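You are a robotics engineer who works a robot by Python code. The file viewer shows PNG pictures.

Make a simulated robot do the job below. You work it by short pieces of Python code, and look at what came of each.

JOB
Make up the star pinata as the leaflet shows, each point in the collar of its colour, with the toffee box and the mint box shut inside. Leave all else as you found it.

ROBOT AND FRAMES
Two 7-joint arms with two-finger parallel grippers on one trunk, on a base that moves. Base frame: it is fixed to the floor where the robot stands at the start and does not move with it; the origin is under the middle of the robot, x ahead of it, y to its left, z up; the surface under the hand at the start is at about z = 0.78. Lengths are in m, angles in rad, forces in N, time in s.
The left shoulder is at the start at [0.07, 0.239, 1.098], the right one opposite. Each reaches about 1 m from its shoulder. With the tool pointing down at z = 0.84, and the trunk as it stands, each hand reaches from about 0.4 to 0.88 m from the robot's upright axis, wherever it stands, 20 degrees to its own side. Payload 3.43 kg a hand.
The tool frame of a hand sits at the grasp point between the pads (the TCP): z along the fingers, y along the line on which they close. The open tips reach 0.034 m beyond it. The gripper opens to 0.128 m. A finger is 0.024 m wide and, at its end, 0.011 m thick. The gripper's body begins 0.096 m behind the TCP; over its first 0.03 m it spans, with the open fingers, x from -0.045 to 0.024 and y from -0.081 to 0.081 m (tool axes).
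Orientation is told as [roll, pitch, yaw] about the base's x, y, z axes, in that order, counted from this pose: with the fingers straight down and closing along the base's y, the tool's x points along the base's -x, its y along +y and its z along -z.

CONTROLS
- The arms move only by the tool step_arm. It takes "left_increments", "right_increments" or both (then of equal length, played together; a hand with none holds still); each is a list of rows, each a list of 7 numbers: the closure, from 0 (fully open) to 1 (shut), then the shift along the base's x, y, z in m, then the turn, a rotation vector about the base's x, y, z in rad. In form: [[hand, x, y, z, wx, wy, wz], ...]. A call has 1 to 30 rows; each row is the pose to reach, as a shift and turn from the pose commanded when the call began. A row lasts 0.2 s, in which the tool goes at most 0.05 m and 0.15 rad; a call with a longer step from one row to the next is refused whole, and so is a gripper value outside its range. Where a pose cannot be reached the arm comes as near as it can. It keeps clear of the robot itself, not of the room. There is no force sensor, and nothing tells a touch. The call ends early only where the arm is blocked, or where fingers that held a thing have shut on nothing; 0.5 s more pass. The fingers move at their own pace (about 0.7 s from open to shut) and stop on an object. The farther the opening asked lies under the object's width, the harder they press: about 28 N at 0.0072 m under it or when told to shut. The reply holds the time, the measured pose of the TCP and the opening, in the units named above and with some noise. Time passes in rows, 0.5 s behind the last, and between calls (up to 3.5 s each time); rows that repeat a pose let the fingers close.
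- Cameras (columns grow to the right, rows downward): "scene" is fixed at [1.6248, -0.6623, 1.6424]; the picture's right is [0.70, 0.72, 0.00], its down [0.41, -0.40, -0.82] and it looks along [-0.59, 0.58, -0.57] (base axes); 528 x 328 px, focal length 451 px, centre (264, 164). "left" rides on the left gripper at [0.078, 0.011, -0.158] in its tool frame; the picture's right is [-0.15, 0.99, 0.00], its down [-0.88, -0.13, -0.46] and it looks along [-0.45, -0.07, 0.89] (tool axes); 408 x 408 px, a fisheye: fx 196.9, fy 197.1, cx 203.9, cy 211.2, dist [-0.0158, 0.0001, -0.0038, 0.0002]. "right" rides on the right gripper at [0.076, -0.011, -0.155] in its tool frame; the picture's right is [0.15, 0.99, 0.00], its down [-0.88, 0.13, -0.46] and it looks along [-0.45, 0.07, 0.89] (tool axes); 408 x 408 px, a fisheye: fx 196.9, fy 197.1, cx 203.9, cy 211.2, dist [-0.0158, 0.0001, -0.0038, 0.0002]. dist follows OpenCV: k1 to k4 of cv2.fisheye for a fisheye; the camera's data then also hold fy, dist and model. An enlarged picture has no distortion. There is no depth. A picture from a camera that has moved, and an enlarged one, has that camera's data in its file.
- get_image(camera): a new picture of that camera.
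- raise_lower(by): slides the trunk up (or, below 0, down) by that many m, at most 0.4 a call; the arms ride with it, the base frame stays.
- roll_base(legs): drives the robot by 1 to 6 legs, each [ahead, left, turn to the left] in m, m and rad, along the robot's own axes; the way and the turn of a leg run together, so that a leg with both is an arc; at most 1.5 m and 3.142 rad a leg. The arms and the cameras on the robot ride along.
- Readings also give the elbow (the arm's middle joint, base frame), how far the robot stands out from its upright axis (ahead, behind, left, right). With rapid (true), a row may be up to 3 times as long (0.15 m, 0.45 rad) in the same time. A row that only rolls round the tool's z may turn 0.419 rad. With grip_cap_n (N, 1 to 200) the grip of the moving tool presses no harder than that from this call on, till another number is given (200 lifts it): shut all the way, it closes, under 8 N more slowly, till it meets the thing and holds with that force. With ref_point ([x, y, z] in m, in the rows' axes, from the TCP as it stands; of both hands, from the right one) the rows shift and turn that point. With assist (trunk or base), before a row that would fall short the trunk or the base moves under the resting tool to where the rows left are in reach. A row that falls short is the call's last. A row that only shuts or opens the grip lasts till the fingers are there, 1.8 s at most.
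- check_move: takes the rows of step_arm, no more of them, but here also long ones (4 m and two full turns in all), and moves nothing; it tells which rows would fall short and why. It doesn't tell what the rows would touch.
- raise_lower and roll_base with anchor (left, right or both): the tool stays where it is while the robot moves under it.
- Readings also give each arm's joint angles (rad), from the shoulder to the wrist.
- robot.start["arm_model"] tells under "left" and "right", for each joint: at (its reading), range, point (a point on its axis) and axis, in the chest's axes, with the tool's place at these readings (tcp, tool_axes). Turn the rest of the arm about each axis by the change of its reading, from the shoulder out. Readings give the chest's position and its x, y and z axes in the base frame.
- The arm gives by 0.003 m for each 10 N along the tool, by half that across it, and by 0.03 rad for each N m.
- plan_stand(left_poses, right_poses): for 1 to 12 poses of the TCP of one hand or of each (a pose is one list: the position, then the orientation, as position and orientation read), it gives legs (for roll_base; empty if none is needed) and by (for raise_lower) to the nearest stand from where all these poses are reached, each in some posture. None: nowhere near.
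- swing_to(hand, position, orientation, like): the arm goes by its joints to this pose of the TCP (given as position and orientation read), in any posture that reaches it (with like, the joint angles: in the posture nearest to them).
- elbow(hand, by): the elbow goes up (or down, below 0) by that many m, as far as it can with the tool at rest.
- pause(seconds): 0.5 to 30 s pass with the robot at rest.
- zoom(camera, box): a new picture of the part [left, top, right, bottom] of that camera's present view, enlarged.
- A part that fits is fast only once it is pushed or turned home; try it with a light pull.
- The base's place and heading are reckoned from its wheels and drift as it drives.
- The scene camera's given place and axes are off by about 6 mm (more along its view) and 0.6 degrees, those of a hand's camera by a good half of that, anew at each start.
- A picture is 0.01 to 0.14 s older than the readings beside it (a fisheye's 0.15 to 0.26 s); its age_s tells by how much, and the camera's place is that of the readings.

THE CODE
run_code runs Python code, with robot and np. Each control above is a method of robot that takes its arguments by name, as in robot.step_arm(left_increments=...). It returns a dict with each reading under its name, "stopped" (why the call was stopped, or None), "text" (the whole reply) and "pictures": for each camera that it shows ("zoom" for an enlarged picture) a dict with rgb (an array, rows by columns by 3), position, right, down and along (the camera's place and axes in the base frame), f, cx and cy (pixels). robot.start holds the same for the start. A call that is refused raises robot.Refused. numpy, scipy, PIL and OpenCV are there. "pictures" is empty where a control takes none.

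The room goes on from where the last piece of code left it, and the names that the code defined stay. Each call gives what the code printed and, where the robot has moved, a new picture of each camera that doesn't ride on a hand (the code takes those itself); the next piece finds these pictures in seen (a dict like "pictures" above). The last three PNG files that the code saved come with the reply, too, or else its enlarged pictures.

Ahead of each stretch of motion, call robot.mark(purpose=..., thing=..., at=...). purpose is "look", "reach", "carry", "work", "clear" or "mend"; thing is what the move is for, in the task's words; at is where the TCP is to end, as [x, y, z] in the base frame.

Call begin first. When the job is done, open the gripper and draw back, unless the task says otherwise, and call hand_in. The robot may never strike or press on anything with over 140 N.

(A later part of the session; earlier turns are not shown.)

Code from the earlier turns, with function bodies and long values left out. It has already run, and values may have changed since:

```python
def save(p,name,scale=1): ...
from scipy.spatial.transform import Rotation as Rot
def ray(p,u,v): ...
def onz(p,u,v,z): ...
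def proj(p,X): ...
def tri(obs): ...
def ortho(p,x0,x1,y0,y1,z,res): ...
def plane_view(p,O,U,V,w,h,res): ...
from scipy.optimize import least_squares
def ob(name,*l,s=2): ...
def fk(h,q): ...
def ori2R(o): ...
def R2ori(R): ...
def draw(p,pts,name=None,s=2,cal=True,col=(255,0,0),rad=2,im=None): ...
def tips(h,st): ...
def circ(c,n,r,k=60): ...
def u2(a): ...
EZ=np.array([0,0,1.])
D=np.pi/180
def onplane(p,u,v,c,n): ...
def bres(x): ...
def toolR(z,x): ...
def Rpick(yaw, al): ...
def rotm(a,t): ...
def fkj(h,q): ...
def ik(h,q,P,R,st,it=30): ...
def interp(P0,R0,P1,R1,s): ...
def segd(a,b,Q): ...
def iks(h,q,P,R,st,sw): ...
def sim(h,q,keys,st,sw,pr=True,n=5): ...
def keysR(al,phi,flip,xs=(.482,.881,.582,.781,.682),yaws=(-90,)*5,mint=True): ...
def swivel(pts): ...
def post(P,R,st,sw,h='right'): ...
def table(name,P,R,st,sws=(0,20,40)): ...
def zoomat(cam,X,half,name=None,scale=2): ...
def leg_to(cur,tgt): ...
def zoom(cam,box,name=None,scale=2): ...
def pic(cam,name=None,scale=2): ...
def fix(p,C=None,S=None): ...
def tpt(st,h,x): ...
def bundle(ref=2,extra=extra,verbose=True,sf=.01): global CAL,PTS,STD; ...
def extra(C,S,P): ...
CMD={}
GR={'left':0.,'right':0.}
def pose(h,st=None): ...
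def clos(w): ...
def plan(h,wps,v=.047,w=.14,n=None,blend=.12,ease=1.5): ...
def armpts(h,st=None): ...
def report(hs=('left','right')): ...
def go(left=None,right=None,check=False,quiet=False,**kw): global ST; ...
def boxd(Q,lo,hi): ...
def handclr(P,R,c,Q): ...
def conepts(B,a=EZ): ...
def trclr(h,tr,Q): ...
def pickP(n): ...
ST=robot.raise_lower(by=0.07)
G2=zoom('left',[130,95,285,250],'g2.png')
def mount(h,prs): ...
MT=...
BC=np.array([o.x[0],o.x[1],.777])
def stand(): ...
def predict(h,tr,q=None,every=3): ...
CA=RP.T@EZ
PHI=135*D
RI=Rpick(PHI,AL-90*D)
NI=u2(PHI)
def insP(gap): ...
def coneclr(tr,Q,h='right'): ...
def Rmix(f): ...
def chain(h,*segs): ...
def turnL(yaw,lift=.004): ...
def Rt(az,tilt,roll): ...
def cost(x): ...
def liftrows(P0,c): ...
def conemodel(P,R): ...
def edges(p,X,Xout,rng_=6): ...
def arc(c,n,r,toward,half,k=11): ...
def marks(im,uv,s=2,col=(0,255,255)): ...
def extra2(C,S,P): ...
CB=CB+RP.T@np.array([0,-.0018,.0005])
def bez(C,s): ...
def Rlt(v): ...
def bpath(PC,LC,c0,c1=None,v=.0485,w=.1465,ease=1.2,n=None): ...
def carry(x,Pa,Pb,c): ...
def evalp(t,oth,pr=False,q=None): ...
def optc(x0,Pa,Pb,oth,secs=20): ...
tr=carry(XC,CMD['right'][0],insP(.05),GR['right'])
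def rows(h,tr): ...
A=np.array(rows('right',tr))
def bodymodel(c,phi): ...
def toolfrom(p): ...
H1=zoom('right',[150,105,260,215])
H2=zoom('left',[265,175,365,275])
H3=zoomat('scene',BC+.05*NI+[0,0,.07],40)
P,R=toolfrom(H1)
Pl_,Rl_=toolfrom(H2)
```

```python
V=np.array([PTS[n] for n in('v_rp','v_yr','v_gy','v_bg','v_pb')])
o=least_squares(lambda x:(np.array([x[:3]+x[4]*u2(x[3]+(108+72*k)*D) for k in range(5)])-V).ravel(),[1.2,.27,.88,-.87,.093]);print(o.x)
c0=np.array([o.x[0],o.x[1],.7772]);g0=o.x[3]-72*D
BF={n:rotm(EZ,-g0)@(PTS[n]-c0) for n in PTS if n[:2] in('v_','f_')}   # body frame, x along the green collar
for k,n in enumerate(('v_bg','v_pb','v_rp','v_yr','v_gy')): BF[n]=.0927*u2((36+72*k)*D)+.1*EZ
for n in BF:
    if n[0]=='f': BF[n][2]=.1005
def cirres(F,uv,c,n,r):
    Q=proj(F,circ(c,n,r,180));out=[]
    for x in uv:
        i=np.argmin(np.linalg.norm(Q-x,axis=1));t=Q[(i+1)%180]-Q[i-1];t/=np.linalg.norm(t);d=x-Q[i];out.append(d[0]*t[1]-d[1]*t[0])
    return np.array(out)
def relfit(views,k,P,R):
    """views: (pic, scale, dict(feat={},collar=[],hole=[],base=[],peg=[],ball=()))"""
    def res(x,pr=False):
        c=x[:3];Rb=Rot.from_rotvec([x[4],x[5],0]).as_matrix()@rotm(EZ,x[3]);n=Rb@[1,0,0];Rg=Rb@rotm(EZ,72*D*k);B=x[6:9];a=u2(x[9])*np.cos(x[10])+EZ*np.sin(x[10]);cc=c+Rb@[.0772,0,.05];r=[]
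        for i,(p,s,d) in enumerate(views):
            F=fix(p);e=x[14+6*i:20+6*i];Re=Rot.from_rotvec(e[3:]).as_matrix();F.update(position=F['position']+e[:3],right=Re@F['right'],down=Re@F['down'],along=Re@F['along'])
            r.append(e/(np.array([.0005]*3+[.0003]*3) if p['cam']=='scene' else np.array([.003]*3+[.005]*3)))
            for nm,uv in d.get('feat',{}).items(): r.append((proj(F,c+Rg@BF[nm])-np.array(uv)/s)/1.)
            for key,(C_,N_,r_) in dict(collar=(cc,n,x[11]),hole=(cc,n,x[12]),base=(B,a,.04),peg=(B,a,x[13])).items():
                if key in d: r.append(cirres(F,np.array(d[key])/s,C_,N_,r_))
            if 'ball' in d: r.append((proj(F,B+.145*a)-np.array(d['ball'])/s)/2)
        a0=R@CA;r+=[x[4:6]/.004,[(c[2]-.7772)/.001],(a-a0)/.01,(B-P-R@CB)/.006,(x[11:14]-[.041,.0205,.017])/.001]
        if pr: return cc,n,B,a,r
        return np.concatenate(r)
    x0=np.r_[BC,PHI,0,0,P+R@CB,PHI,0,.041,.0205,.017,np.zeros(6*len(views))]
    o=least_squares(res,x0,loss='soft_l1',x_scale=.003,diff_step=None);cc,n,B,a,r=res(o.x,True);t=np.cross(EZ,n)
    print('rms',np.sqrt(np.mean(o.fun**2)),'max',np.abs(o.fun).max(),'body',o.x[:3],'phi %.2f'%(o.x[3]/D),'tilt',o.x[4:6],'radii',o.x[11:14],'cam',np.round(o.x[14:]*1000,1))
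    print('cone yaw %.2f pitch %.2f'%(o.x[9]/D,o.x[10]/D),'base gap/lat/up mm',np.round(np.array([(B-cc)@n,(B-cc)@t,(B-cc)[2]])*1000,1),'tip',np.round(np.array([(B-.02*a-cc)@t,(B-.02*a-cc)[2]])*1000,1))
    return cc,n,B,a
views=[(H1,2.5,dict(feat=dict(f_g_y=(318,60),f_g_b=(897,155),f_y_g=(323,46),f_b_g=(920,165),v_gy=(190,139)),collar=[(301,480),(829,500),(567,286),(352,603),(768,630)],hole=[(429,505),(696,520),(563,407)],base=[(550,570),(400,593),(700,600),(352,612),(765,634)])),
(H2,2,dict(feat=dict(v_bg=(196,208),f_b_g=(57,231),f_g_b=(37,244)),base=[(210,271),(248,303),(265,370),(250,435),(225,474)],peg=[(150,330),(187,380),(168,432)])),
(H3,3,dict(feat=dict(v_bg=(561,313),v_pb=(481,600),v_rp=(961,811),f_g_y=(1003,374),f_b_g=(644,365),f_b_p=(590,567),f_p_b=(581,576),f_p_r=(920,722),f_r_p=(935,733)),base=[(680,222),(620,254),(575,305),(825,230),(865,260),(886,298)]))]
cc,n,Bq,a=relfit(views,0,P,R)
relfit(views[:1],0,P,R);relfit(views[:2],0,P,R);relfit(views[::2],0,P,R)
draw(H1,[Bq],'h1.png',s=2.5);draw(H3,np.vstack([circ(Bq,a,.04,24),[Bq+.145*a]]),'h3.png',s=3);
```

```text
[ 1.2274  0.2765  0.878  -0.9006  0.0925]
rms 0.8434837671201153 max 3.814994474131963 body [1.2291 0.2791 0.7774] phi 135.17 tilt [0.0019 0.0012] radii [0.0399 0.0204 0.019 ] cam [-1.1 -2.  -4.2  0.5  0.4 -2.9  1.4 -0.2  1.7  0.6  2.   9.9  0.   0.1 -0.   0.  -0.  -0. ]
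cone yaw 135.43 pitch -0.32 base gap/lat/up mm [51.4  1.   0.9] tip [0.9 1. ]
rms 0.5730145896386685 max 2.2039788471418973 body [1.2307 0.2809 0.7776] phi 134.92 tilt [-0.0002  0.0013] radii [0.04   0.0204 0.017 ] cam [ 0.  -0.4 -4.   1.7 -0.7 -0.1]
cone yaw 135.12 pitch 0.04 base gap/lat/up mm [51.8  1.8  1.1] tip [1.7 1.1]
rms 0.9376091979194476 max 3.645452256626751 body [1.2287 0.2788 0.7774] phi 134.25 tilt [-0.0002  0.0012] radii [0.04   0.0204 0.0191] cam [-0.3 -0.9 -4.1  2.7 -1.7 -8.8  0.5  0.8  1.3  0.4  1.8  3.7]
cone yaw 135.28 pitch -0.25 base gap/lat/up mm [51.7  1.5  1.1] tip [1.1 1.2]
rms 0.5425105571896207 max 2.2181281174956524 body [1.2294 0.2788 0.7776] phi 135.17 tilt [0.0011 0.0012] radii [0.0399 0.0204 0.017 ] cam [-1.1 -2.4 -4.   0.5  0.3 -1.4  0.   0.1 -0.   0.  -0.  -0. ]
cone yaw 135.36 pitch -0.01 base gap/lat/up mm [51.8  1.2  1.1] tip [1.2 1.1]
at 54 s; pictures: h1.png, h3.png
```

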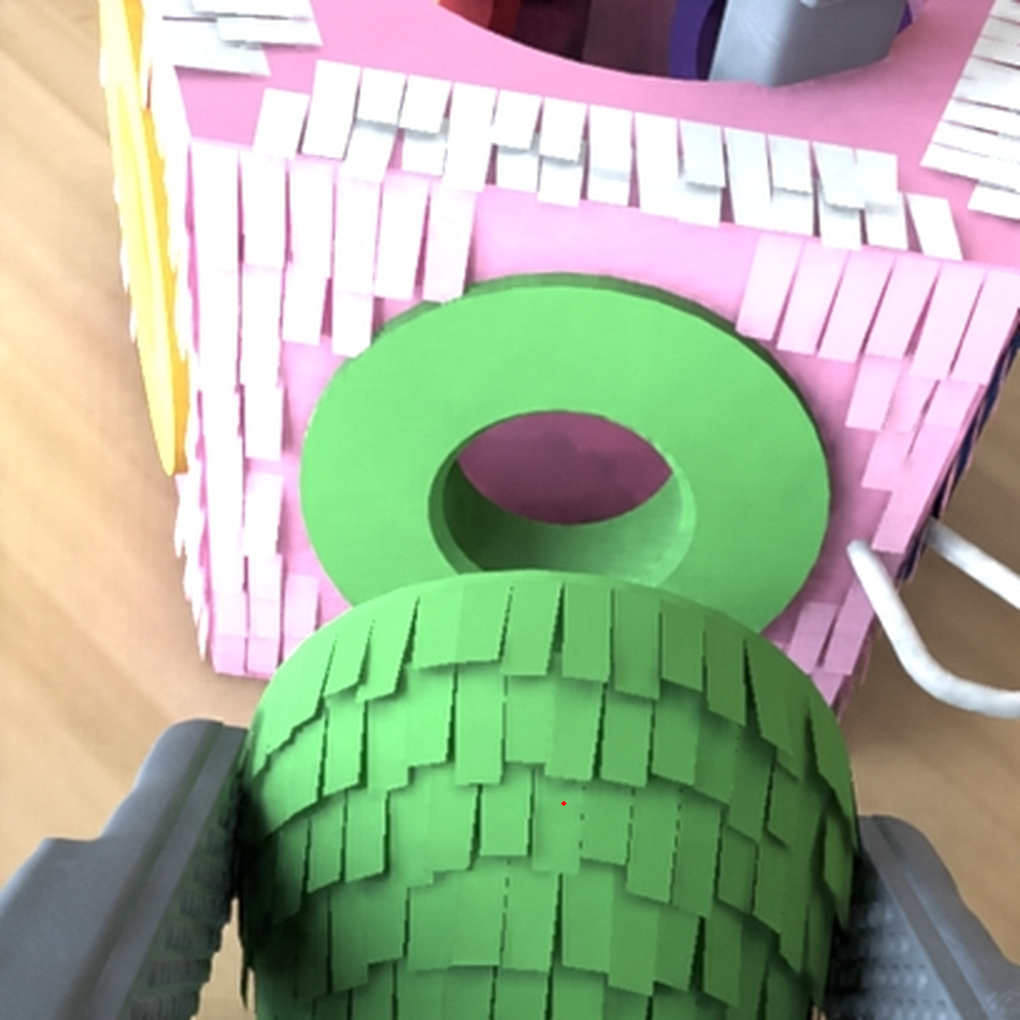

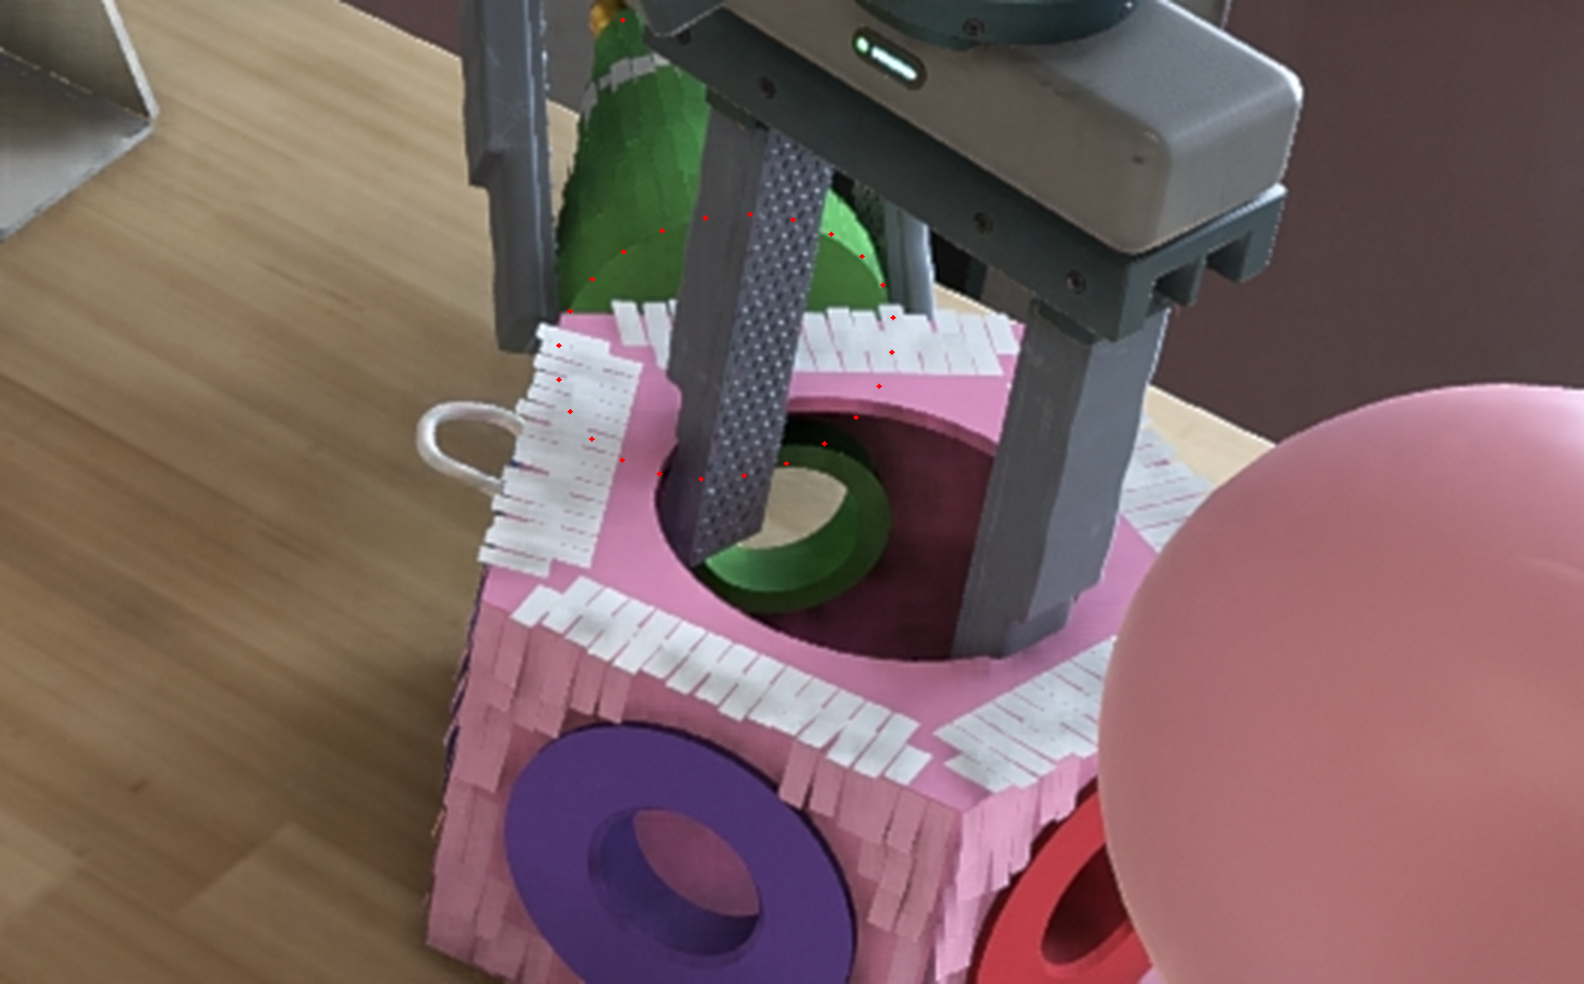

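```python
TI=np.cross(EZ,NI)
SEAT=CMD['right'][0]-.0516*NI-.0011*TI-.001*EZ
print('seat vs plan',(SEAT-insP(0))*1000)
E0={h:pose(h)[0]-CMD[h][0] for h in GR}
def give():
    for h in GR:
        e=pose(h)[0]-CMD[h][0]-E0[h];print(h,'gives n/t/z mm',np.round(np.array([e@NI,e@TI,e[2]])*1000,1))
robot.mark(purpose='work',thing='green point',at=SEAT.tolist())
c=GR['right']
go(right=[(SEAT+g*NI,RI,c) for g in (.040,.028,.022,.017,.012,.007,.002,-.002,-.005)]);give()
def look3():
    a=zoom('right',[150,135,260,245],'h1.png',2.5);b=zoom('left',[195,170,320,295],'h2.png');c=zoomat('scene',BC+.05*NI+[0,0,.07],30,'h3.png',2);return a,b,c
J1,J2,J3=look3()
```

```text
seat vs plan [ 1.9092 -0.3536 -1.    ]
left P [1.2326 0.2762 0.8828] err mm [ 4.8 -0.9  1.3] rot [-0.004 -0.009  0.012] w 0.0698 q [1.276, 0.351, -1.801, 1.504, 1.288, -1.236, -2.475] sw 175 clr 0.285
right P [1.1514 0.3585 0.8445] err mm [-0.4  4.7  4.4] rot [ 0.     0.002 -0.011] w 0.0784 q [1.021, 0.229, -2.204, 1.901, -0.257, -1.445, -1.161] sw 5 clr 0.098
t 55.8 stopped None chest [0.9199, 0.7914, 1.3683] base [0.9183, 0.7939, -1.146]
left gives n/t/z mm [-4.5 -1.3 -0.4]
right gives n/t/z mm [ 3.2 -1.2  0.4]
at 57 s; pictures: scene, h1.png, h2.png, h3.png
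```

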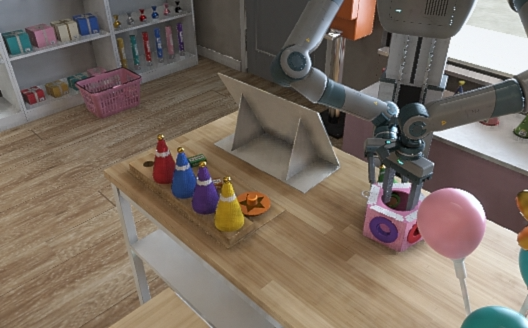

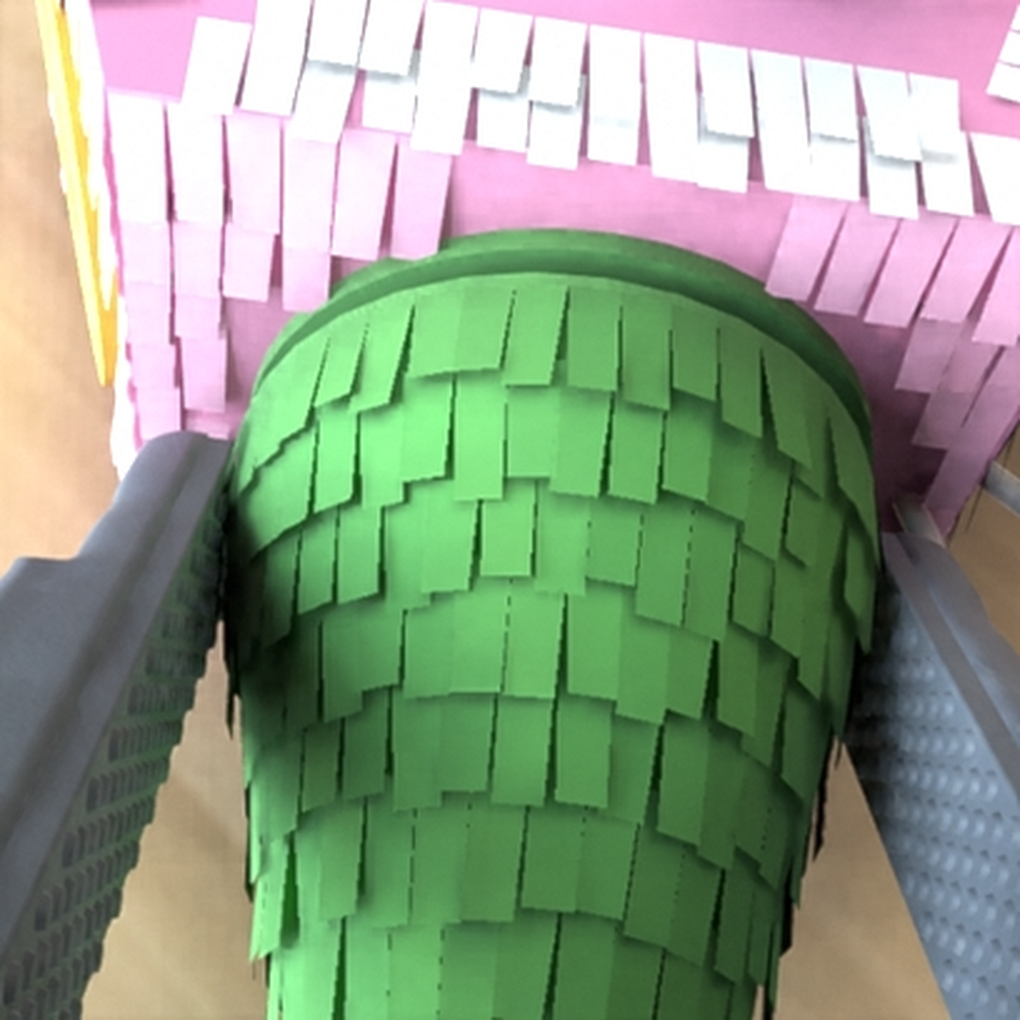

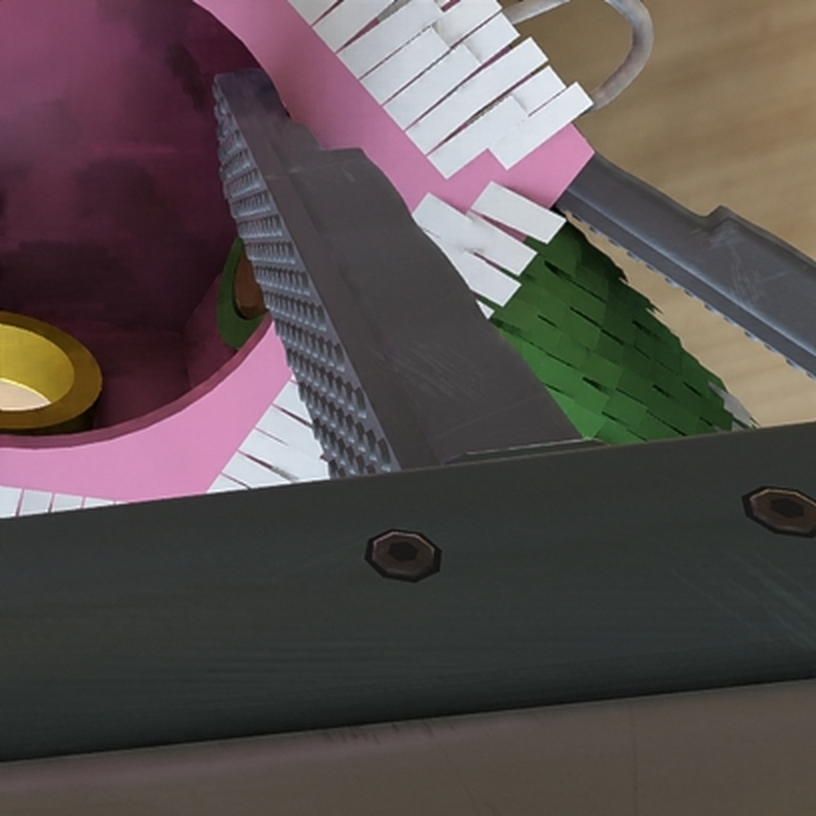

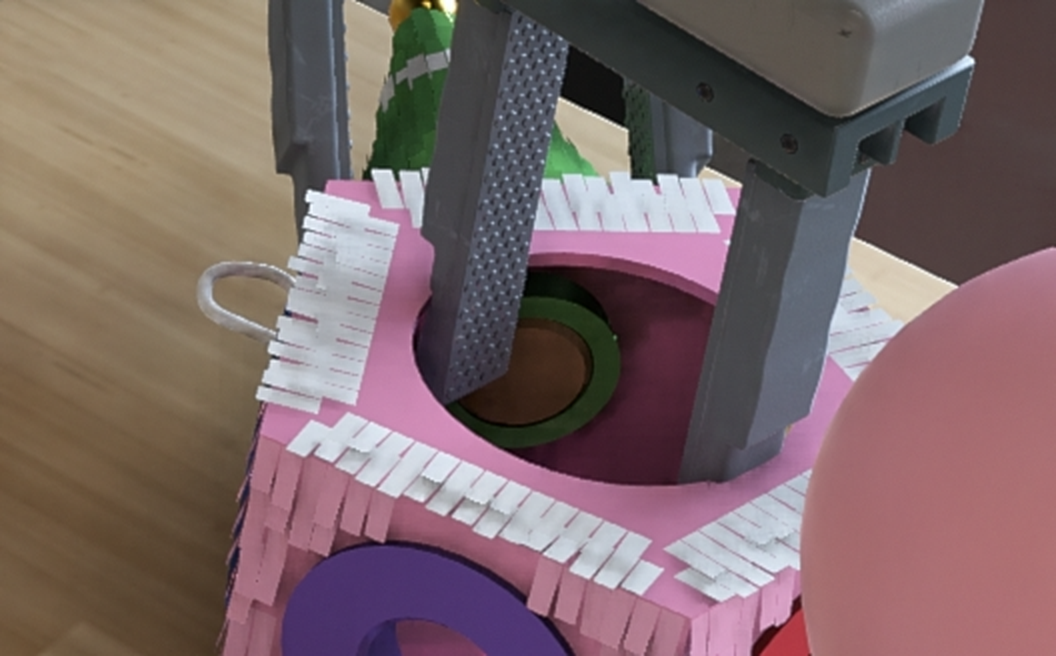

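```python
K1=zoom('right',[225,165,285,225],'h1.png',2)
# loop geometry from earlier views, in body frame (x along green collar)
lp=[rotm(EZ,-g0)@(onz(fix(G2),u/2,v/2,.8272)-c0) for u,v in [(655,364),(680,349),(700,343),(722,352),(735,372),(728,398),(708,415),(688,419)]]
print(np.array(lp))
F=fix(H1);F['position']=F['position']+np.array([-.0011,-.002,-.0042])
cb=np.array([1.2291,.2791,.7774])
print(np.array([rotm(EZ,-135.17*D)@(onz(F,u/2.5,v/2.5,.8274)-cb) for u,v in [(857,548),(880,595),(905,645),(940,688),(990,704)]]))
P,R=toolfrom(K1);print('right err',(P-CMD['right'][0])*1000,Rot.from_matrix(R@RI.T).as_rotvec());Pl_,Rl_=toolfrom(J2);print('left err',(Pl_-CMD['left'][0])*1000,Rot.from_matrix(Rl_@CMD['left'][1].T).as_rotvec())
```

```text
[[0.0741 0.0635 0.05  ]
 [0.0788 0.0714 0.05  ]
 [0.0836 0.076  0.05  ]
 [0.0919 0.077  0.05  ]
 [0.0999 0.0738 0.05  ]
 [0.1032 0.0656 0.05  ]
 [0.1006 0.0578 0.05  ]
 [0.0953 0.0534 0.05  ]]
[[0.0737 0.0457 0.05  ]
 [0.0829 0.049  0.05  ]
 [0.0924 0.0524 0.05  ]
 [0.0999 0.0573 0.05  ]
 [0.1016 0.0648 0.05  ]]
right err [0.5044 4.8386 3.533 ] [ 0.0019  0.0011 -0.0107]
left err [ 3.4104 -0.1433  1.4687] [-0.0039 -0.0098  0.0112]
at 59 s; pictures: h1.png
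```

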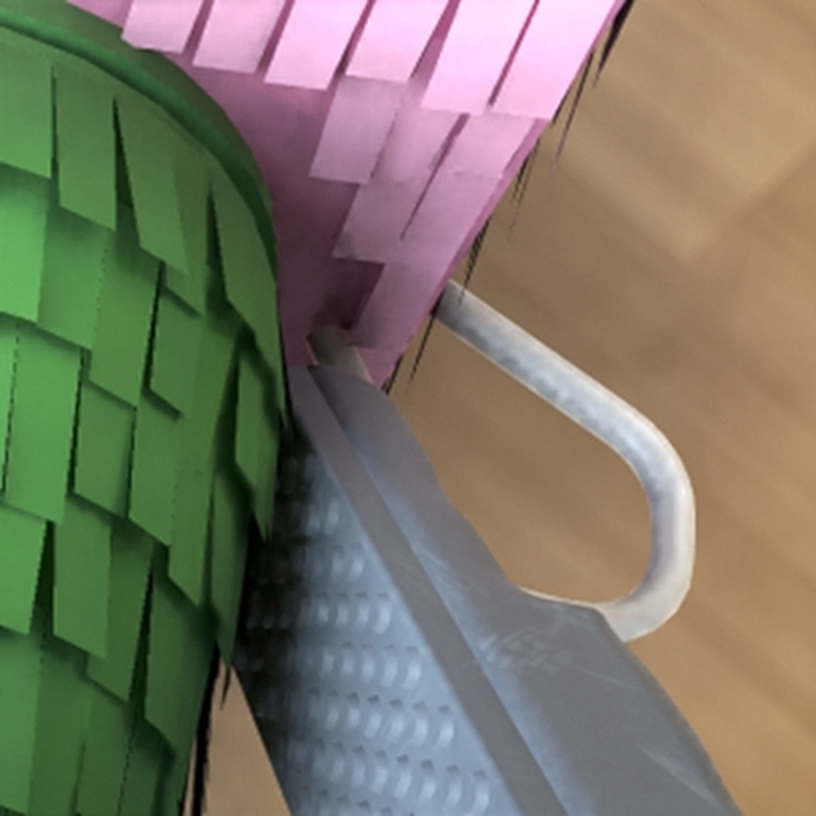

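```python
go(right=[(SEAT+g*NI,RI,c) for g in (-.0075,-.010)]);give()
J1,J2,J3=look3()
```

```text
left P [1.2331 0.276  0.883 ] err mm [ 5.3 -1.1  1.5] rot [-0.005 -0.011  0.012] w 0.0698 q [1.276, 0.351, -1.801, 1.501, 1.288, -1.236, -2.477] sw 174 clr 0.285
right P [1.1511 0.3551 0.8425] err mm [-4.2  4.9  2.4] rot [ 0.001  0.001 -0.006] w 0.0784 q [1.025, 0.23, -2.204, 1.895, -0.257, -1.435, -1.161] sw 5 clr 0.098
t 61.3 stopped None chest [0.9187, 0.7913, 1.3682] base [0.9182, 0.7939, -1.146]
left gives n/t/z mm [-5.  -1.5 -0.2]
right gives n/t/z mm [ 6.   1.4 -1.6]
at 62 s; pictures: scene, h1.png, h2.png, h3.png
```

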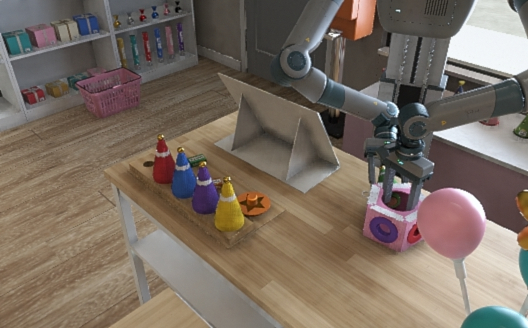

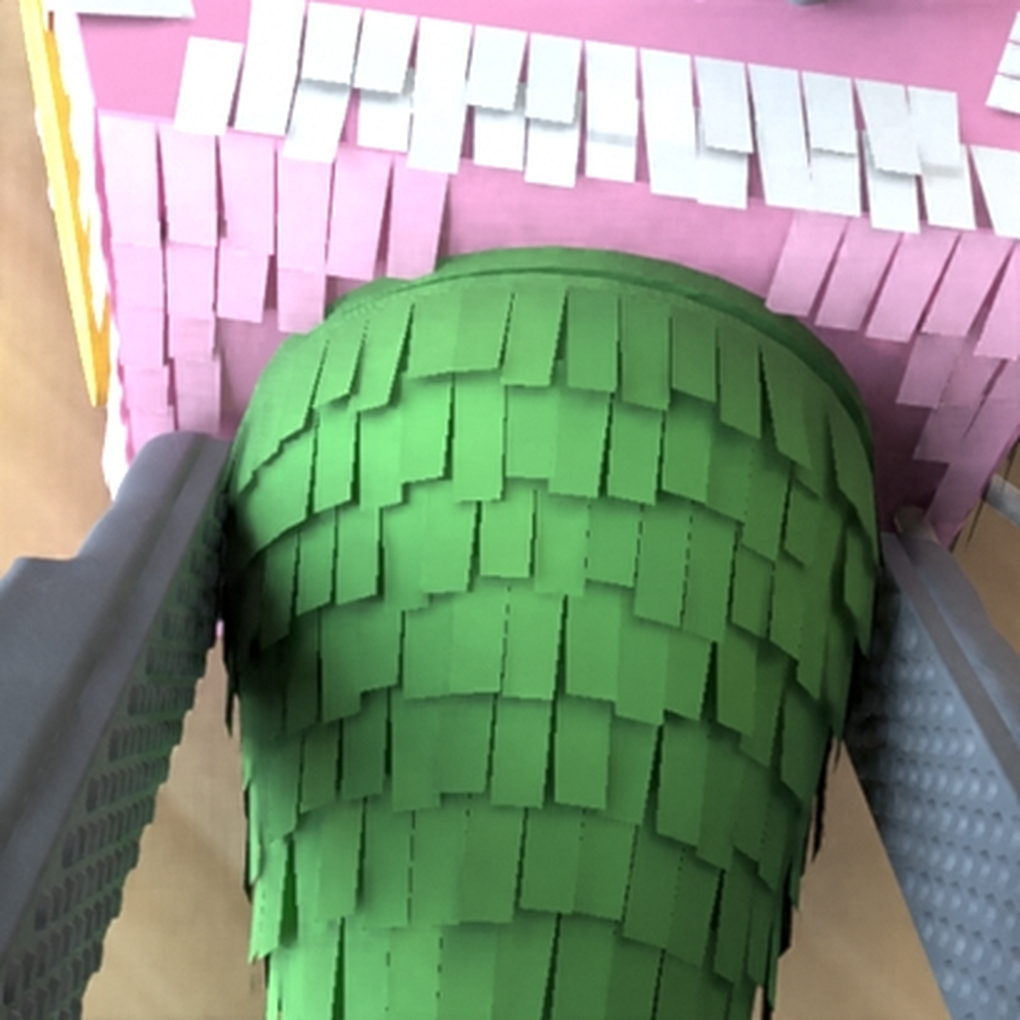

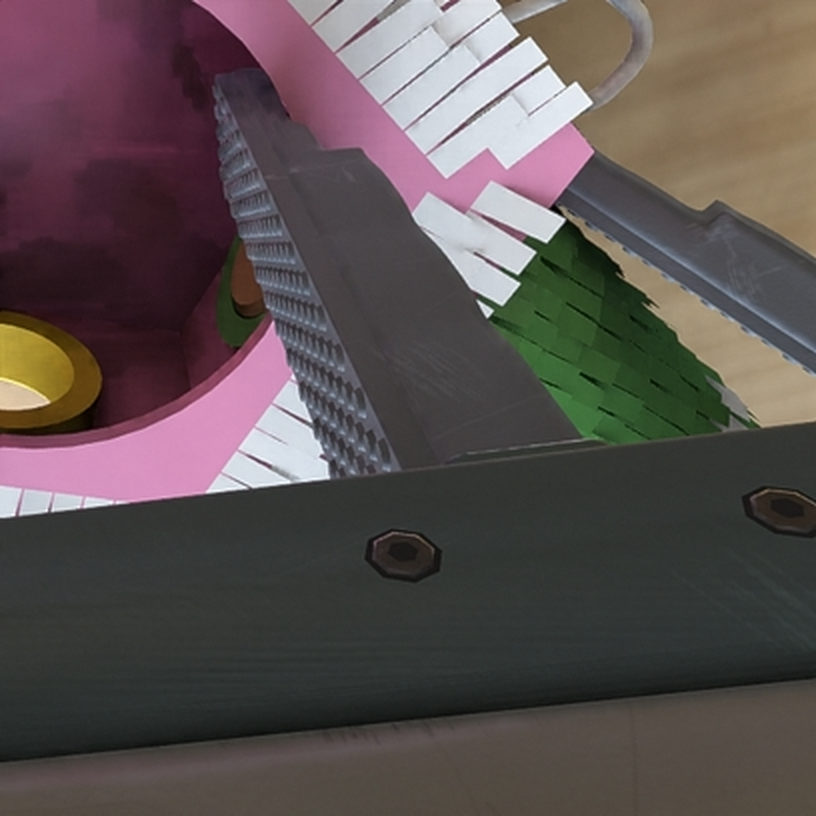

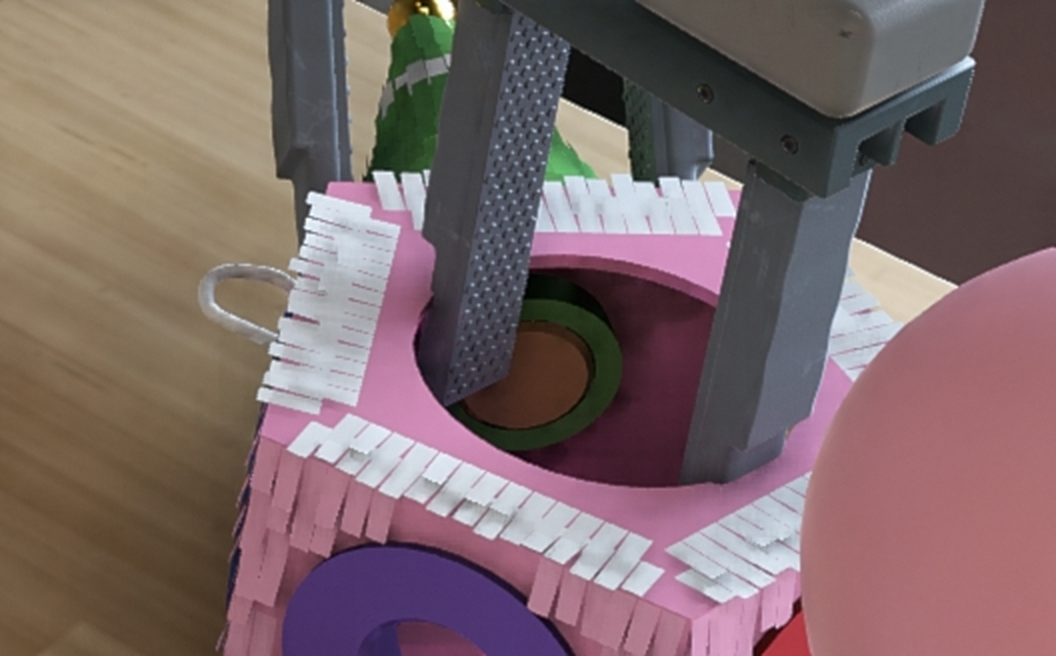

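```python
JS=J1
go(right=[(SEAT+g*NI,RI,c) for g in (-.002,.004)]);give()
J1,J2,J3=look3()
```

```text
left P [1.2291 0.2791 0.8838] err mm [1.3 2.  2.3] rot [ 0.005 -0.003  0.003] w 0.0698 q [1.274, 0.349, -1.799, 1.506, 1.297, -1.237, -2.482] sw 175 clr 0.283
right P [1.148  0.361  0.8443] err mm [2.6 0.9 4.2] rot [-0.008 -0.003 -0.003] w 0.0784 q [1.016, 0.234, -2.21, 1.908, -0.278, -1.45, -1.162] sw 5 clr 0.098
t 64.8 stopped None chest [0.9189, 0.792, 1.3697] base [0.9183, 0.7939, -1.146]
left gives n/t/z mm [-0.  -0.8  0.6]
right gives n/t/z mm [-1.6 -0.6  0.2]
at 66 s; pictures: scene, h1.png, h2.png, h3.png
```

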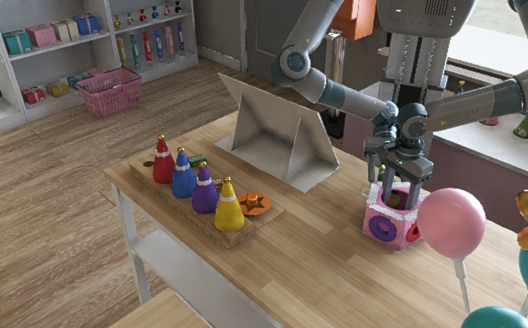

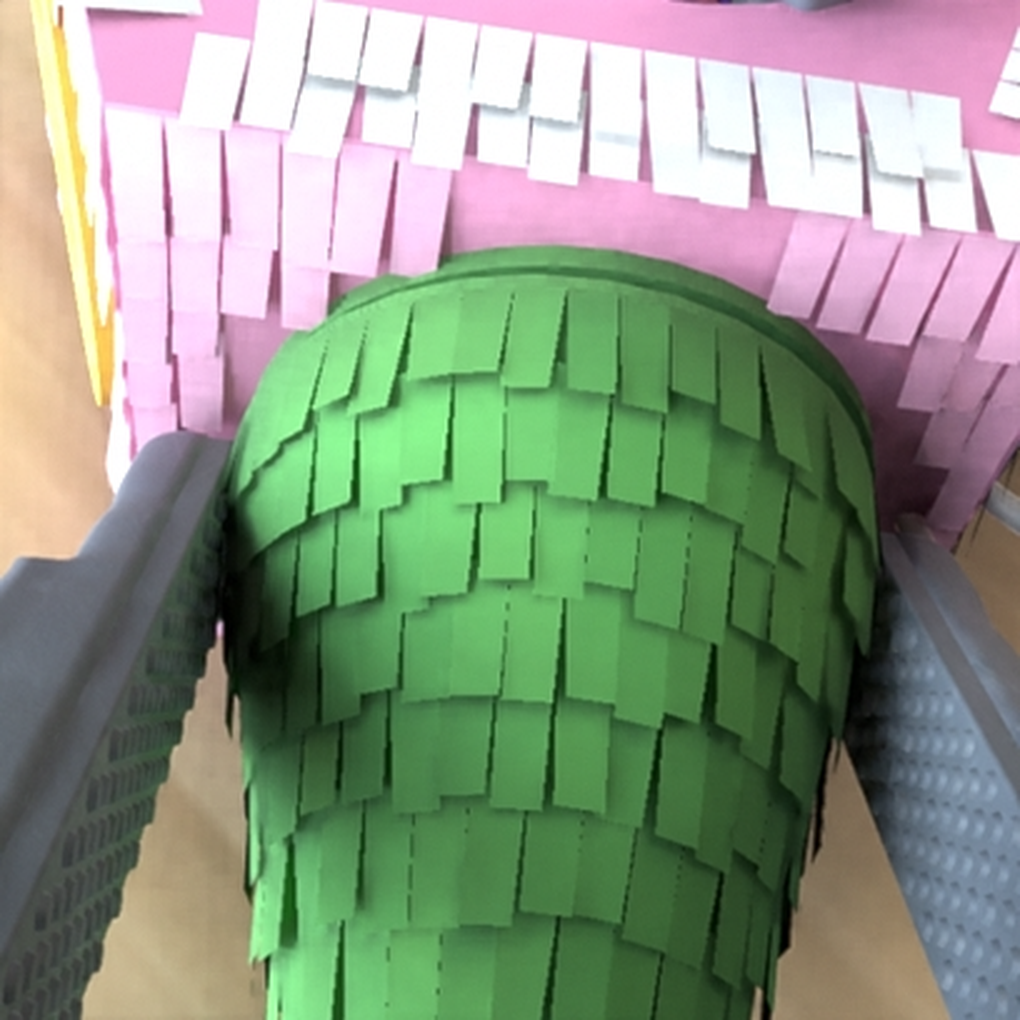

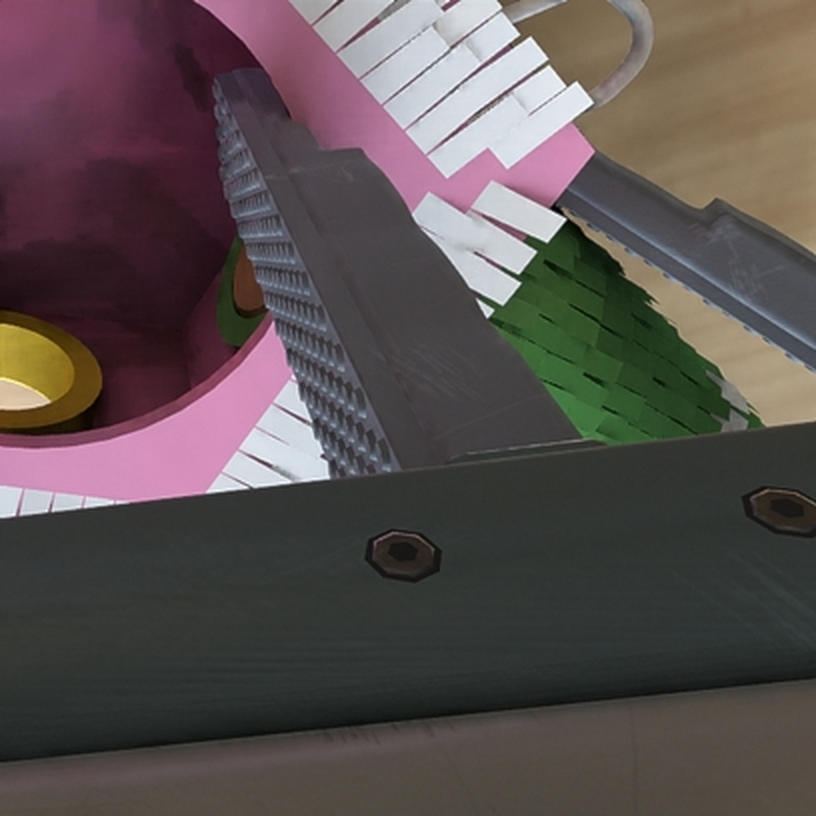

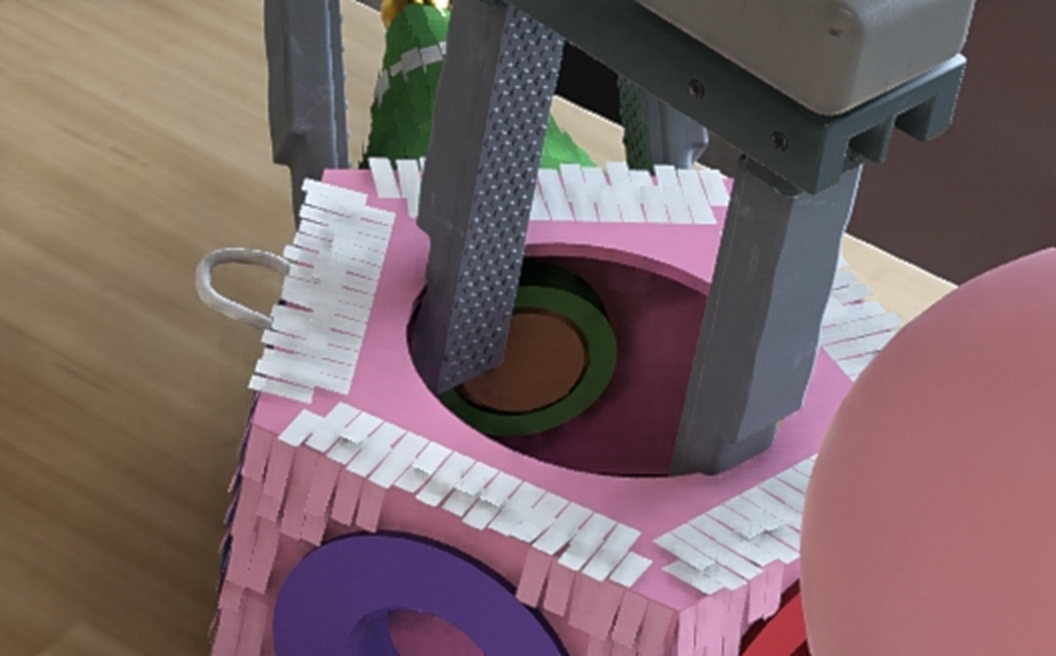

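```python
go(right=[(SEAT+g*NI,RI,c) for g in (.0075,)]);give()
J1,J2,J3=look3()
```

```text
left P [1.2282 0.2783 0.8828] err mm [0.4 1.2 1.3] rot [ 0.005 -0.003  0.003] w 0.0698 q [1.274, 0.349, -1.801, 1.51, 1.295, -1.237, -2.482] sw 175 clr 0.282
right P [1.1457 0.3619 0.8435] err mm [ 2.7 -0.7  3.4] rot [-0.009 -0.004  0.001] w 0.0784 q [1.014, 0.237, -2.213, 1.911, -0.286, -1.449, -1.162] sw 5 clr 0.098
t 68.1 stopped None chest [0.9191, 0.7919, 1.3697] base [0.9183, 0.7939, -1.146]
left gives n/t/z mm [ 0.1  0.4 -0.4]
right gives n/t/z mm [-2.9  0.4 -0.6]
at 69 s; pictures: scene, h1.png, h2.png, h3.png
```

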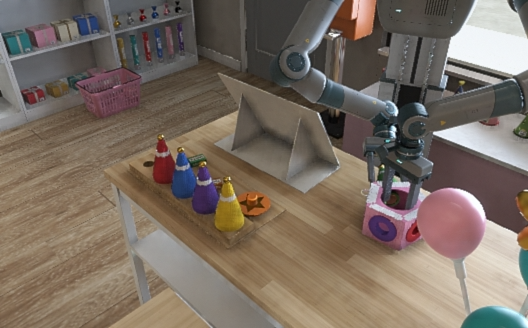

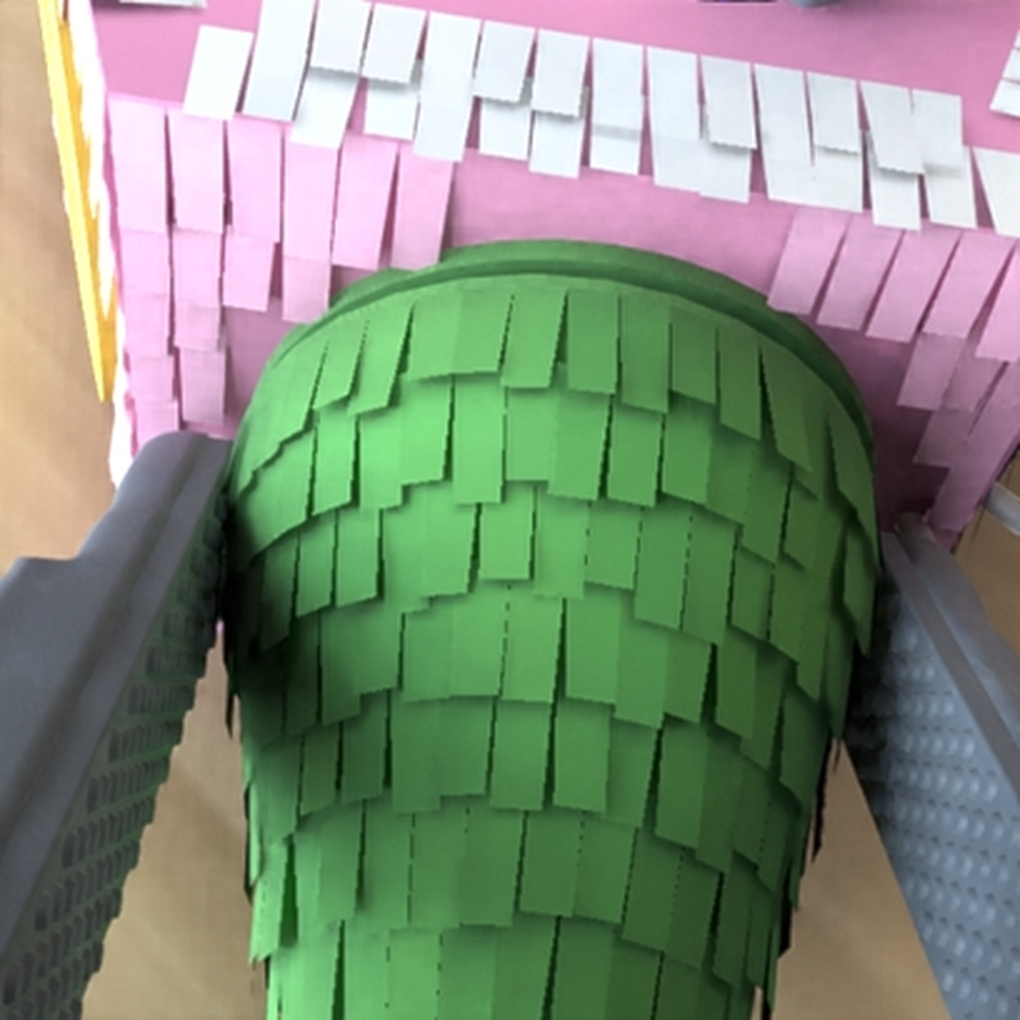

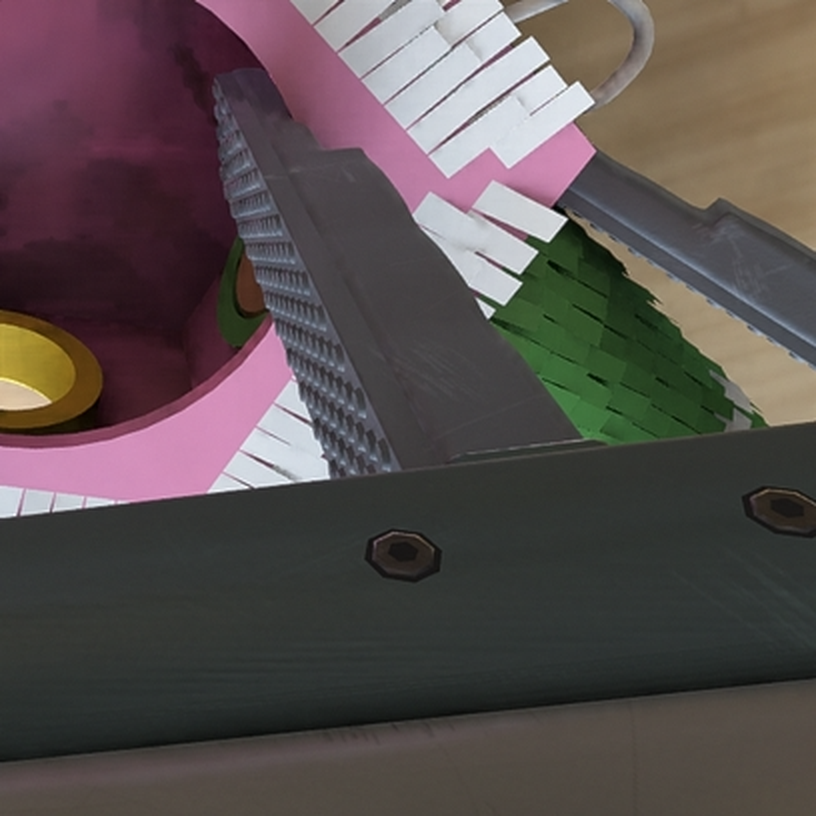

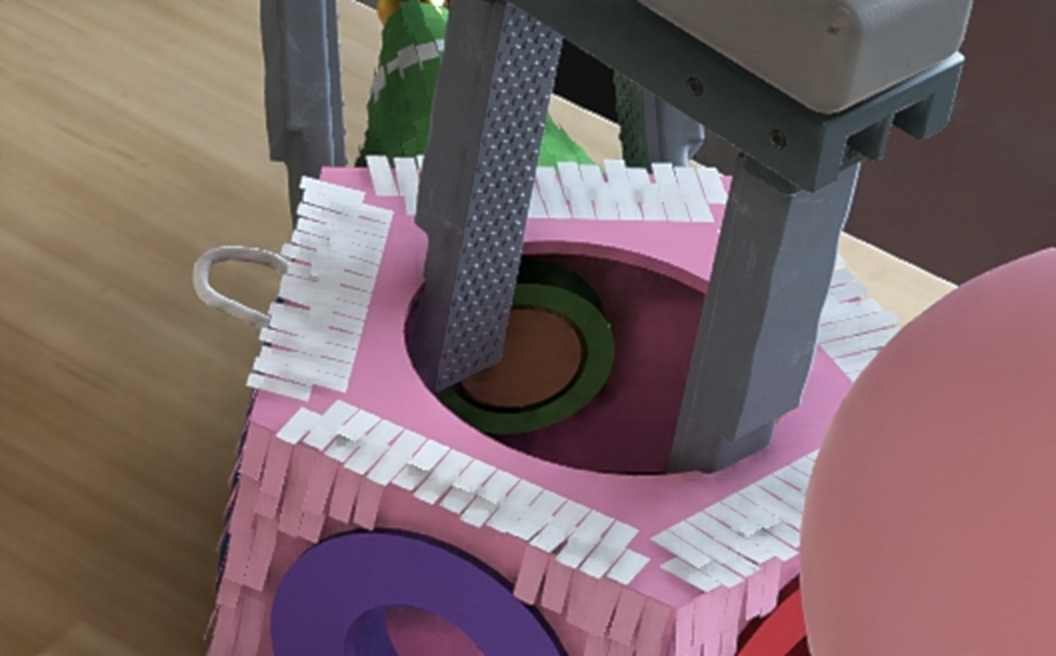

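```python
JP2=J1
K1=zoom('right',[175,140,243,208],'h1.png',2.5)
K2=zoom('left',[215,190,265,240],'h2.png',2)
P,R=toolfrom(K1);print('right err',(P-CMD['right'][0])*1000,Rot.from_matrix(R@RI.T).as_rotvec());Pl_,Rl_=toolfrom(K2);print('left err',(Pl_-CMD['left'][0])*1000,Rot.from_matrix(Rl_@CMD['left'][1].T).as_rotvec())
print(ST['text'])
```

```text
right err [ 2.8085 -0.2589  4.6296] [-0.0067 -0.004   0.0021]
left err [-1.018   1.4451  0.8651] [ 0.005  -0.0026  0.0015]
t: 68.1
left_position: [1.2282, 0.2783, 0.8828]
left_orientation: [-0.002, -0.005, 1.417]
left_grip_width: 0.0698
left_joint angles: [1.274, 0.349, -1.801, 1.51, 1.295, -1.237, -2.482]
left_elbow: [1.4323, 0.5221, 1.2402]
right_position: [1.1457, 0.3619, 0.8435]
right_orientation: [0.006, 1.004, 2.362]
right_grip_width: 0.0784
right_joint angles: [1.014, 0.237, -2.213, 1.911, -0.286, -1.449, -1.162]
right_elbow: [0.8008, 0.2854, 1.1288]
right joints allow a turn about the tool's z of: [5.236, -2.094]
trunk travel left (down, up): [-0.85, 0.09]
robot x, y, heading: [0.9183, 0.7939, -1.146]
stands out: [0.681, 0.299, 0.435, 0.39]
chest position: [0.9191, 0.7919, 1.3697]
chest axes: [[0.4119, -0.9112, -0.0041], [0.9112, 0.4119, -0.0003], [0.002, -0.0036, 1.0]]
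at 71 s; pictures: h1.png, h2.png
```

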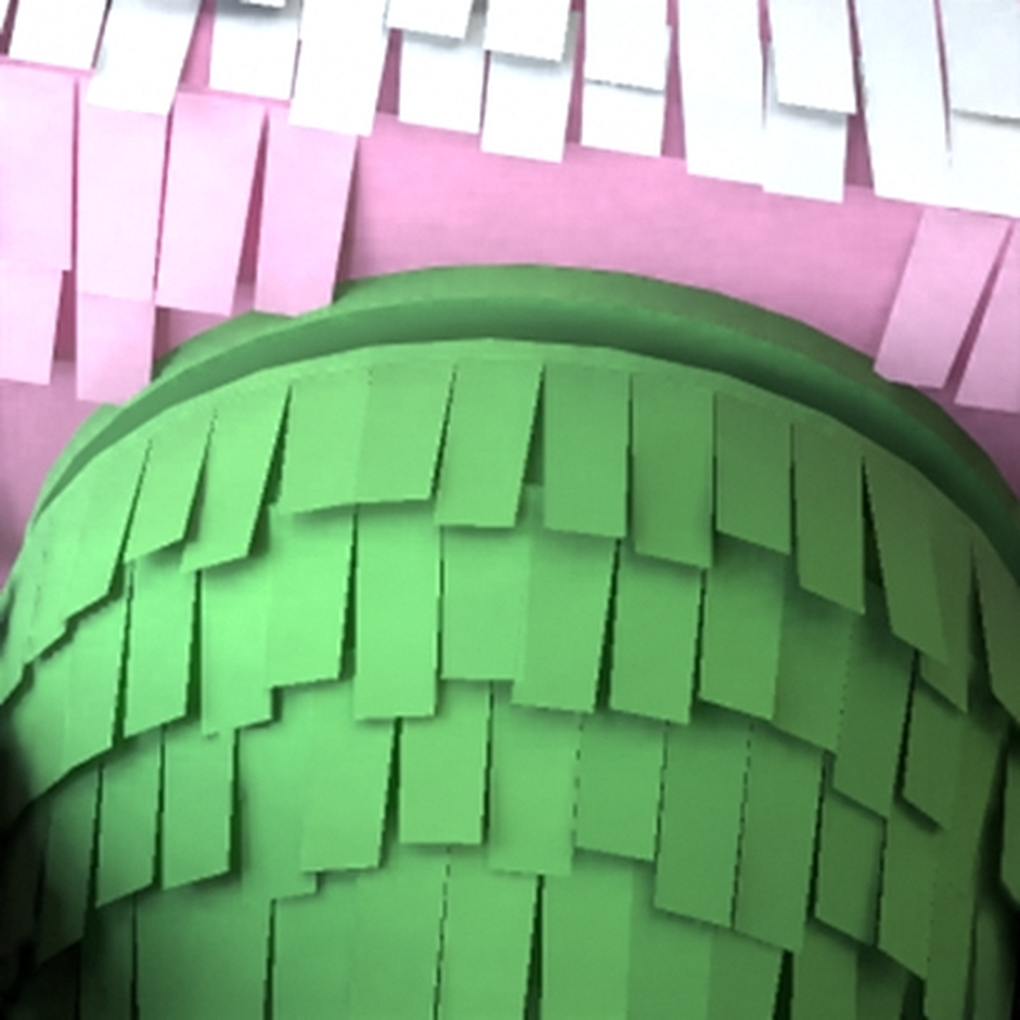

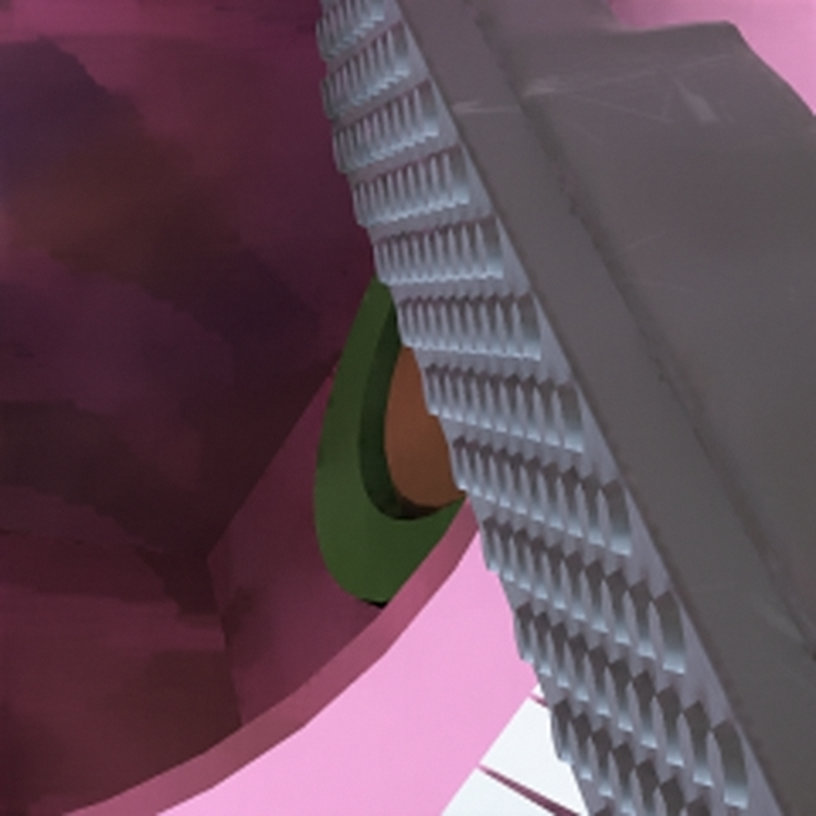

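```python
go(right=[(SEAT+g*NI,RI,c) for g in (.0,-.006,-.011,-.015)]);give()
J1,J2,J3=look3();K1=zoom('right',[175,140,243,208],'h3.png',2);K2=zoom('left',[215,190,265,240],'h2.png',2)
```

```text
left P [1.2345 0.2741 0.8852] err mm [ 6.7 -3.   3.7] rot [-0.01  -0.018  0.012] w 0.0698 q [1.278, 0.353, -1.801, 1.503, 1.281, -1.236, -2.475] sw 174 clr 0.286
right P [1.154  0.3541 0.8431] err mm [-4.9  7.4  3. ] rot [ 0.003  0.002 -0.004] w 0.0784 q [1.023, 0.232, -2.196, 1.89, -0.255, -1.422, -1.168] sw 5 clr 0.099
t 74.5 stopped None chest [0.9188, 0.7913, 1.3693] base [0.9182, 0.7939, -1.146]
left gives n/t/z mm [-7.4 -1.1  2. ]
right gives n/t/z mm [ 8.3  0.  -1. ]
at 76 s; pictures: scene, h1.png, h3.png, h2.png
```

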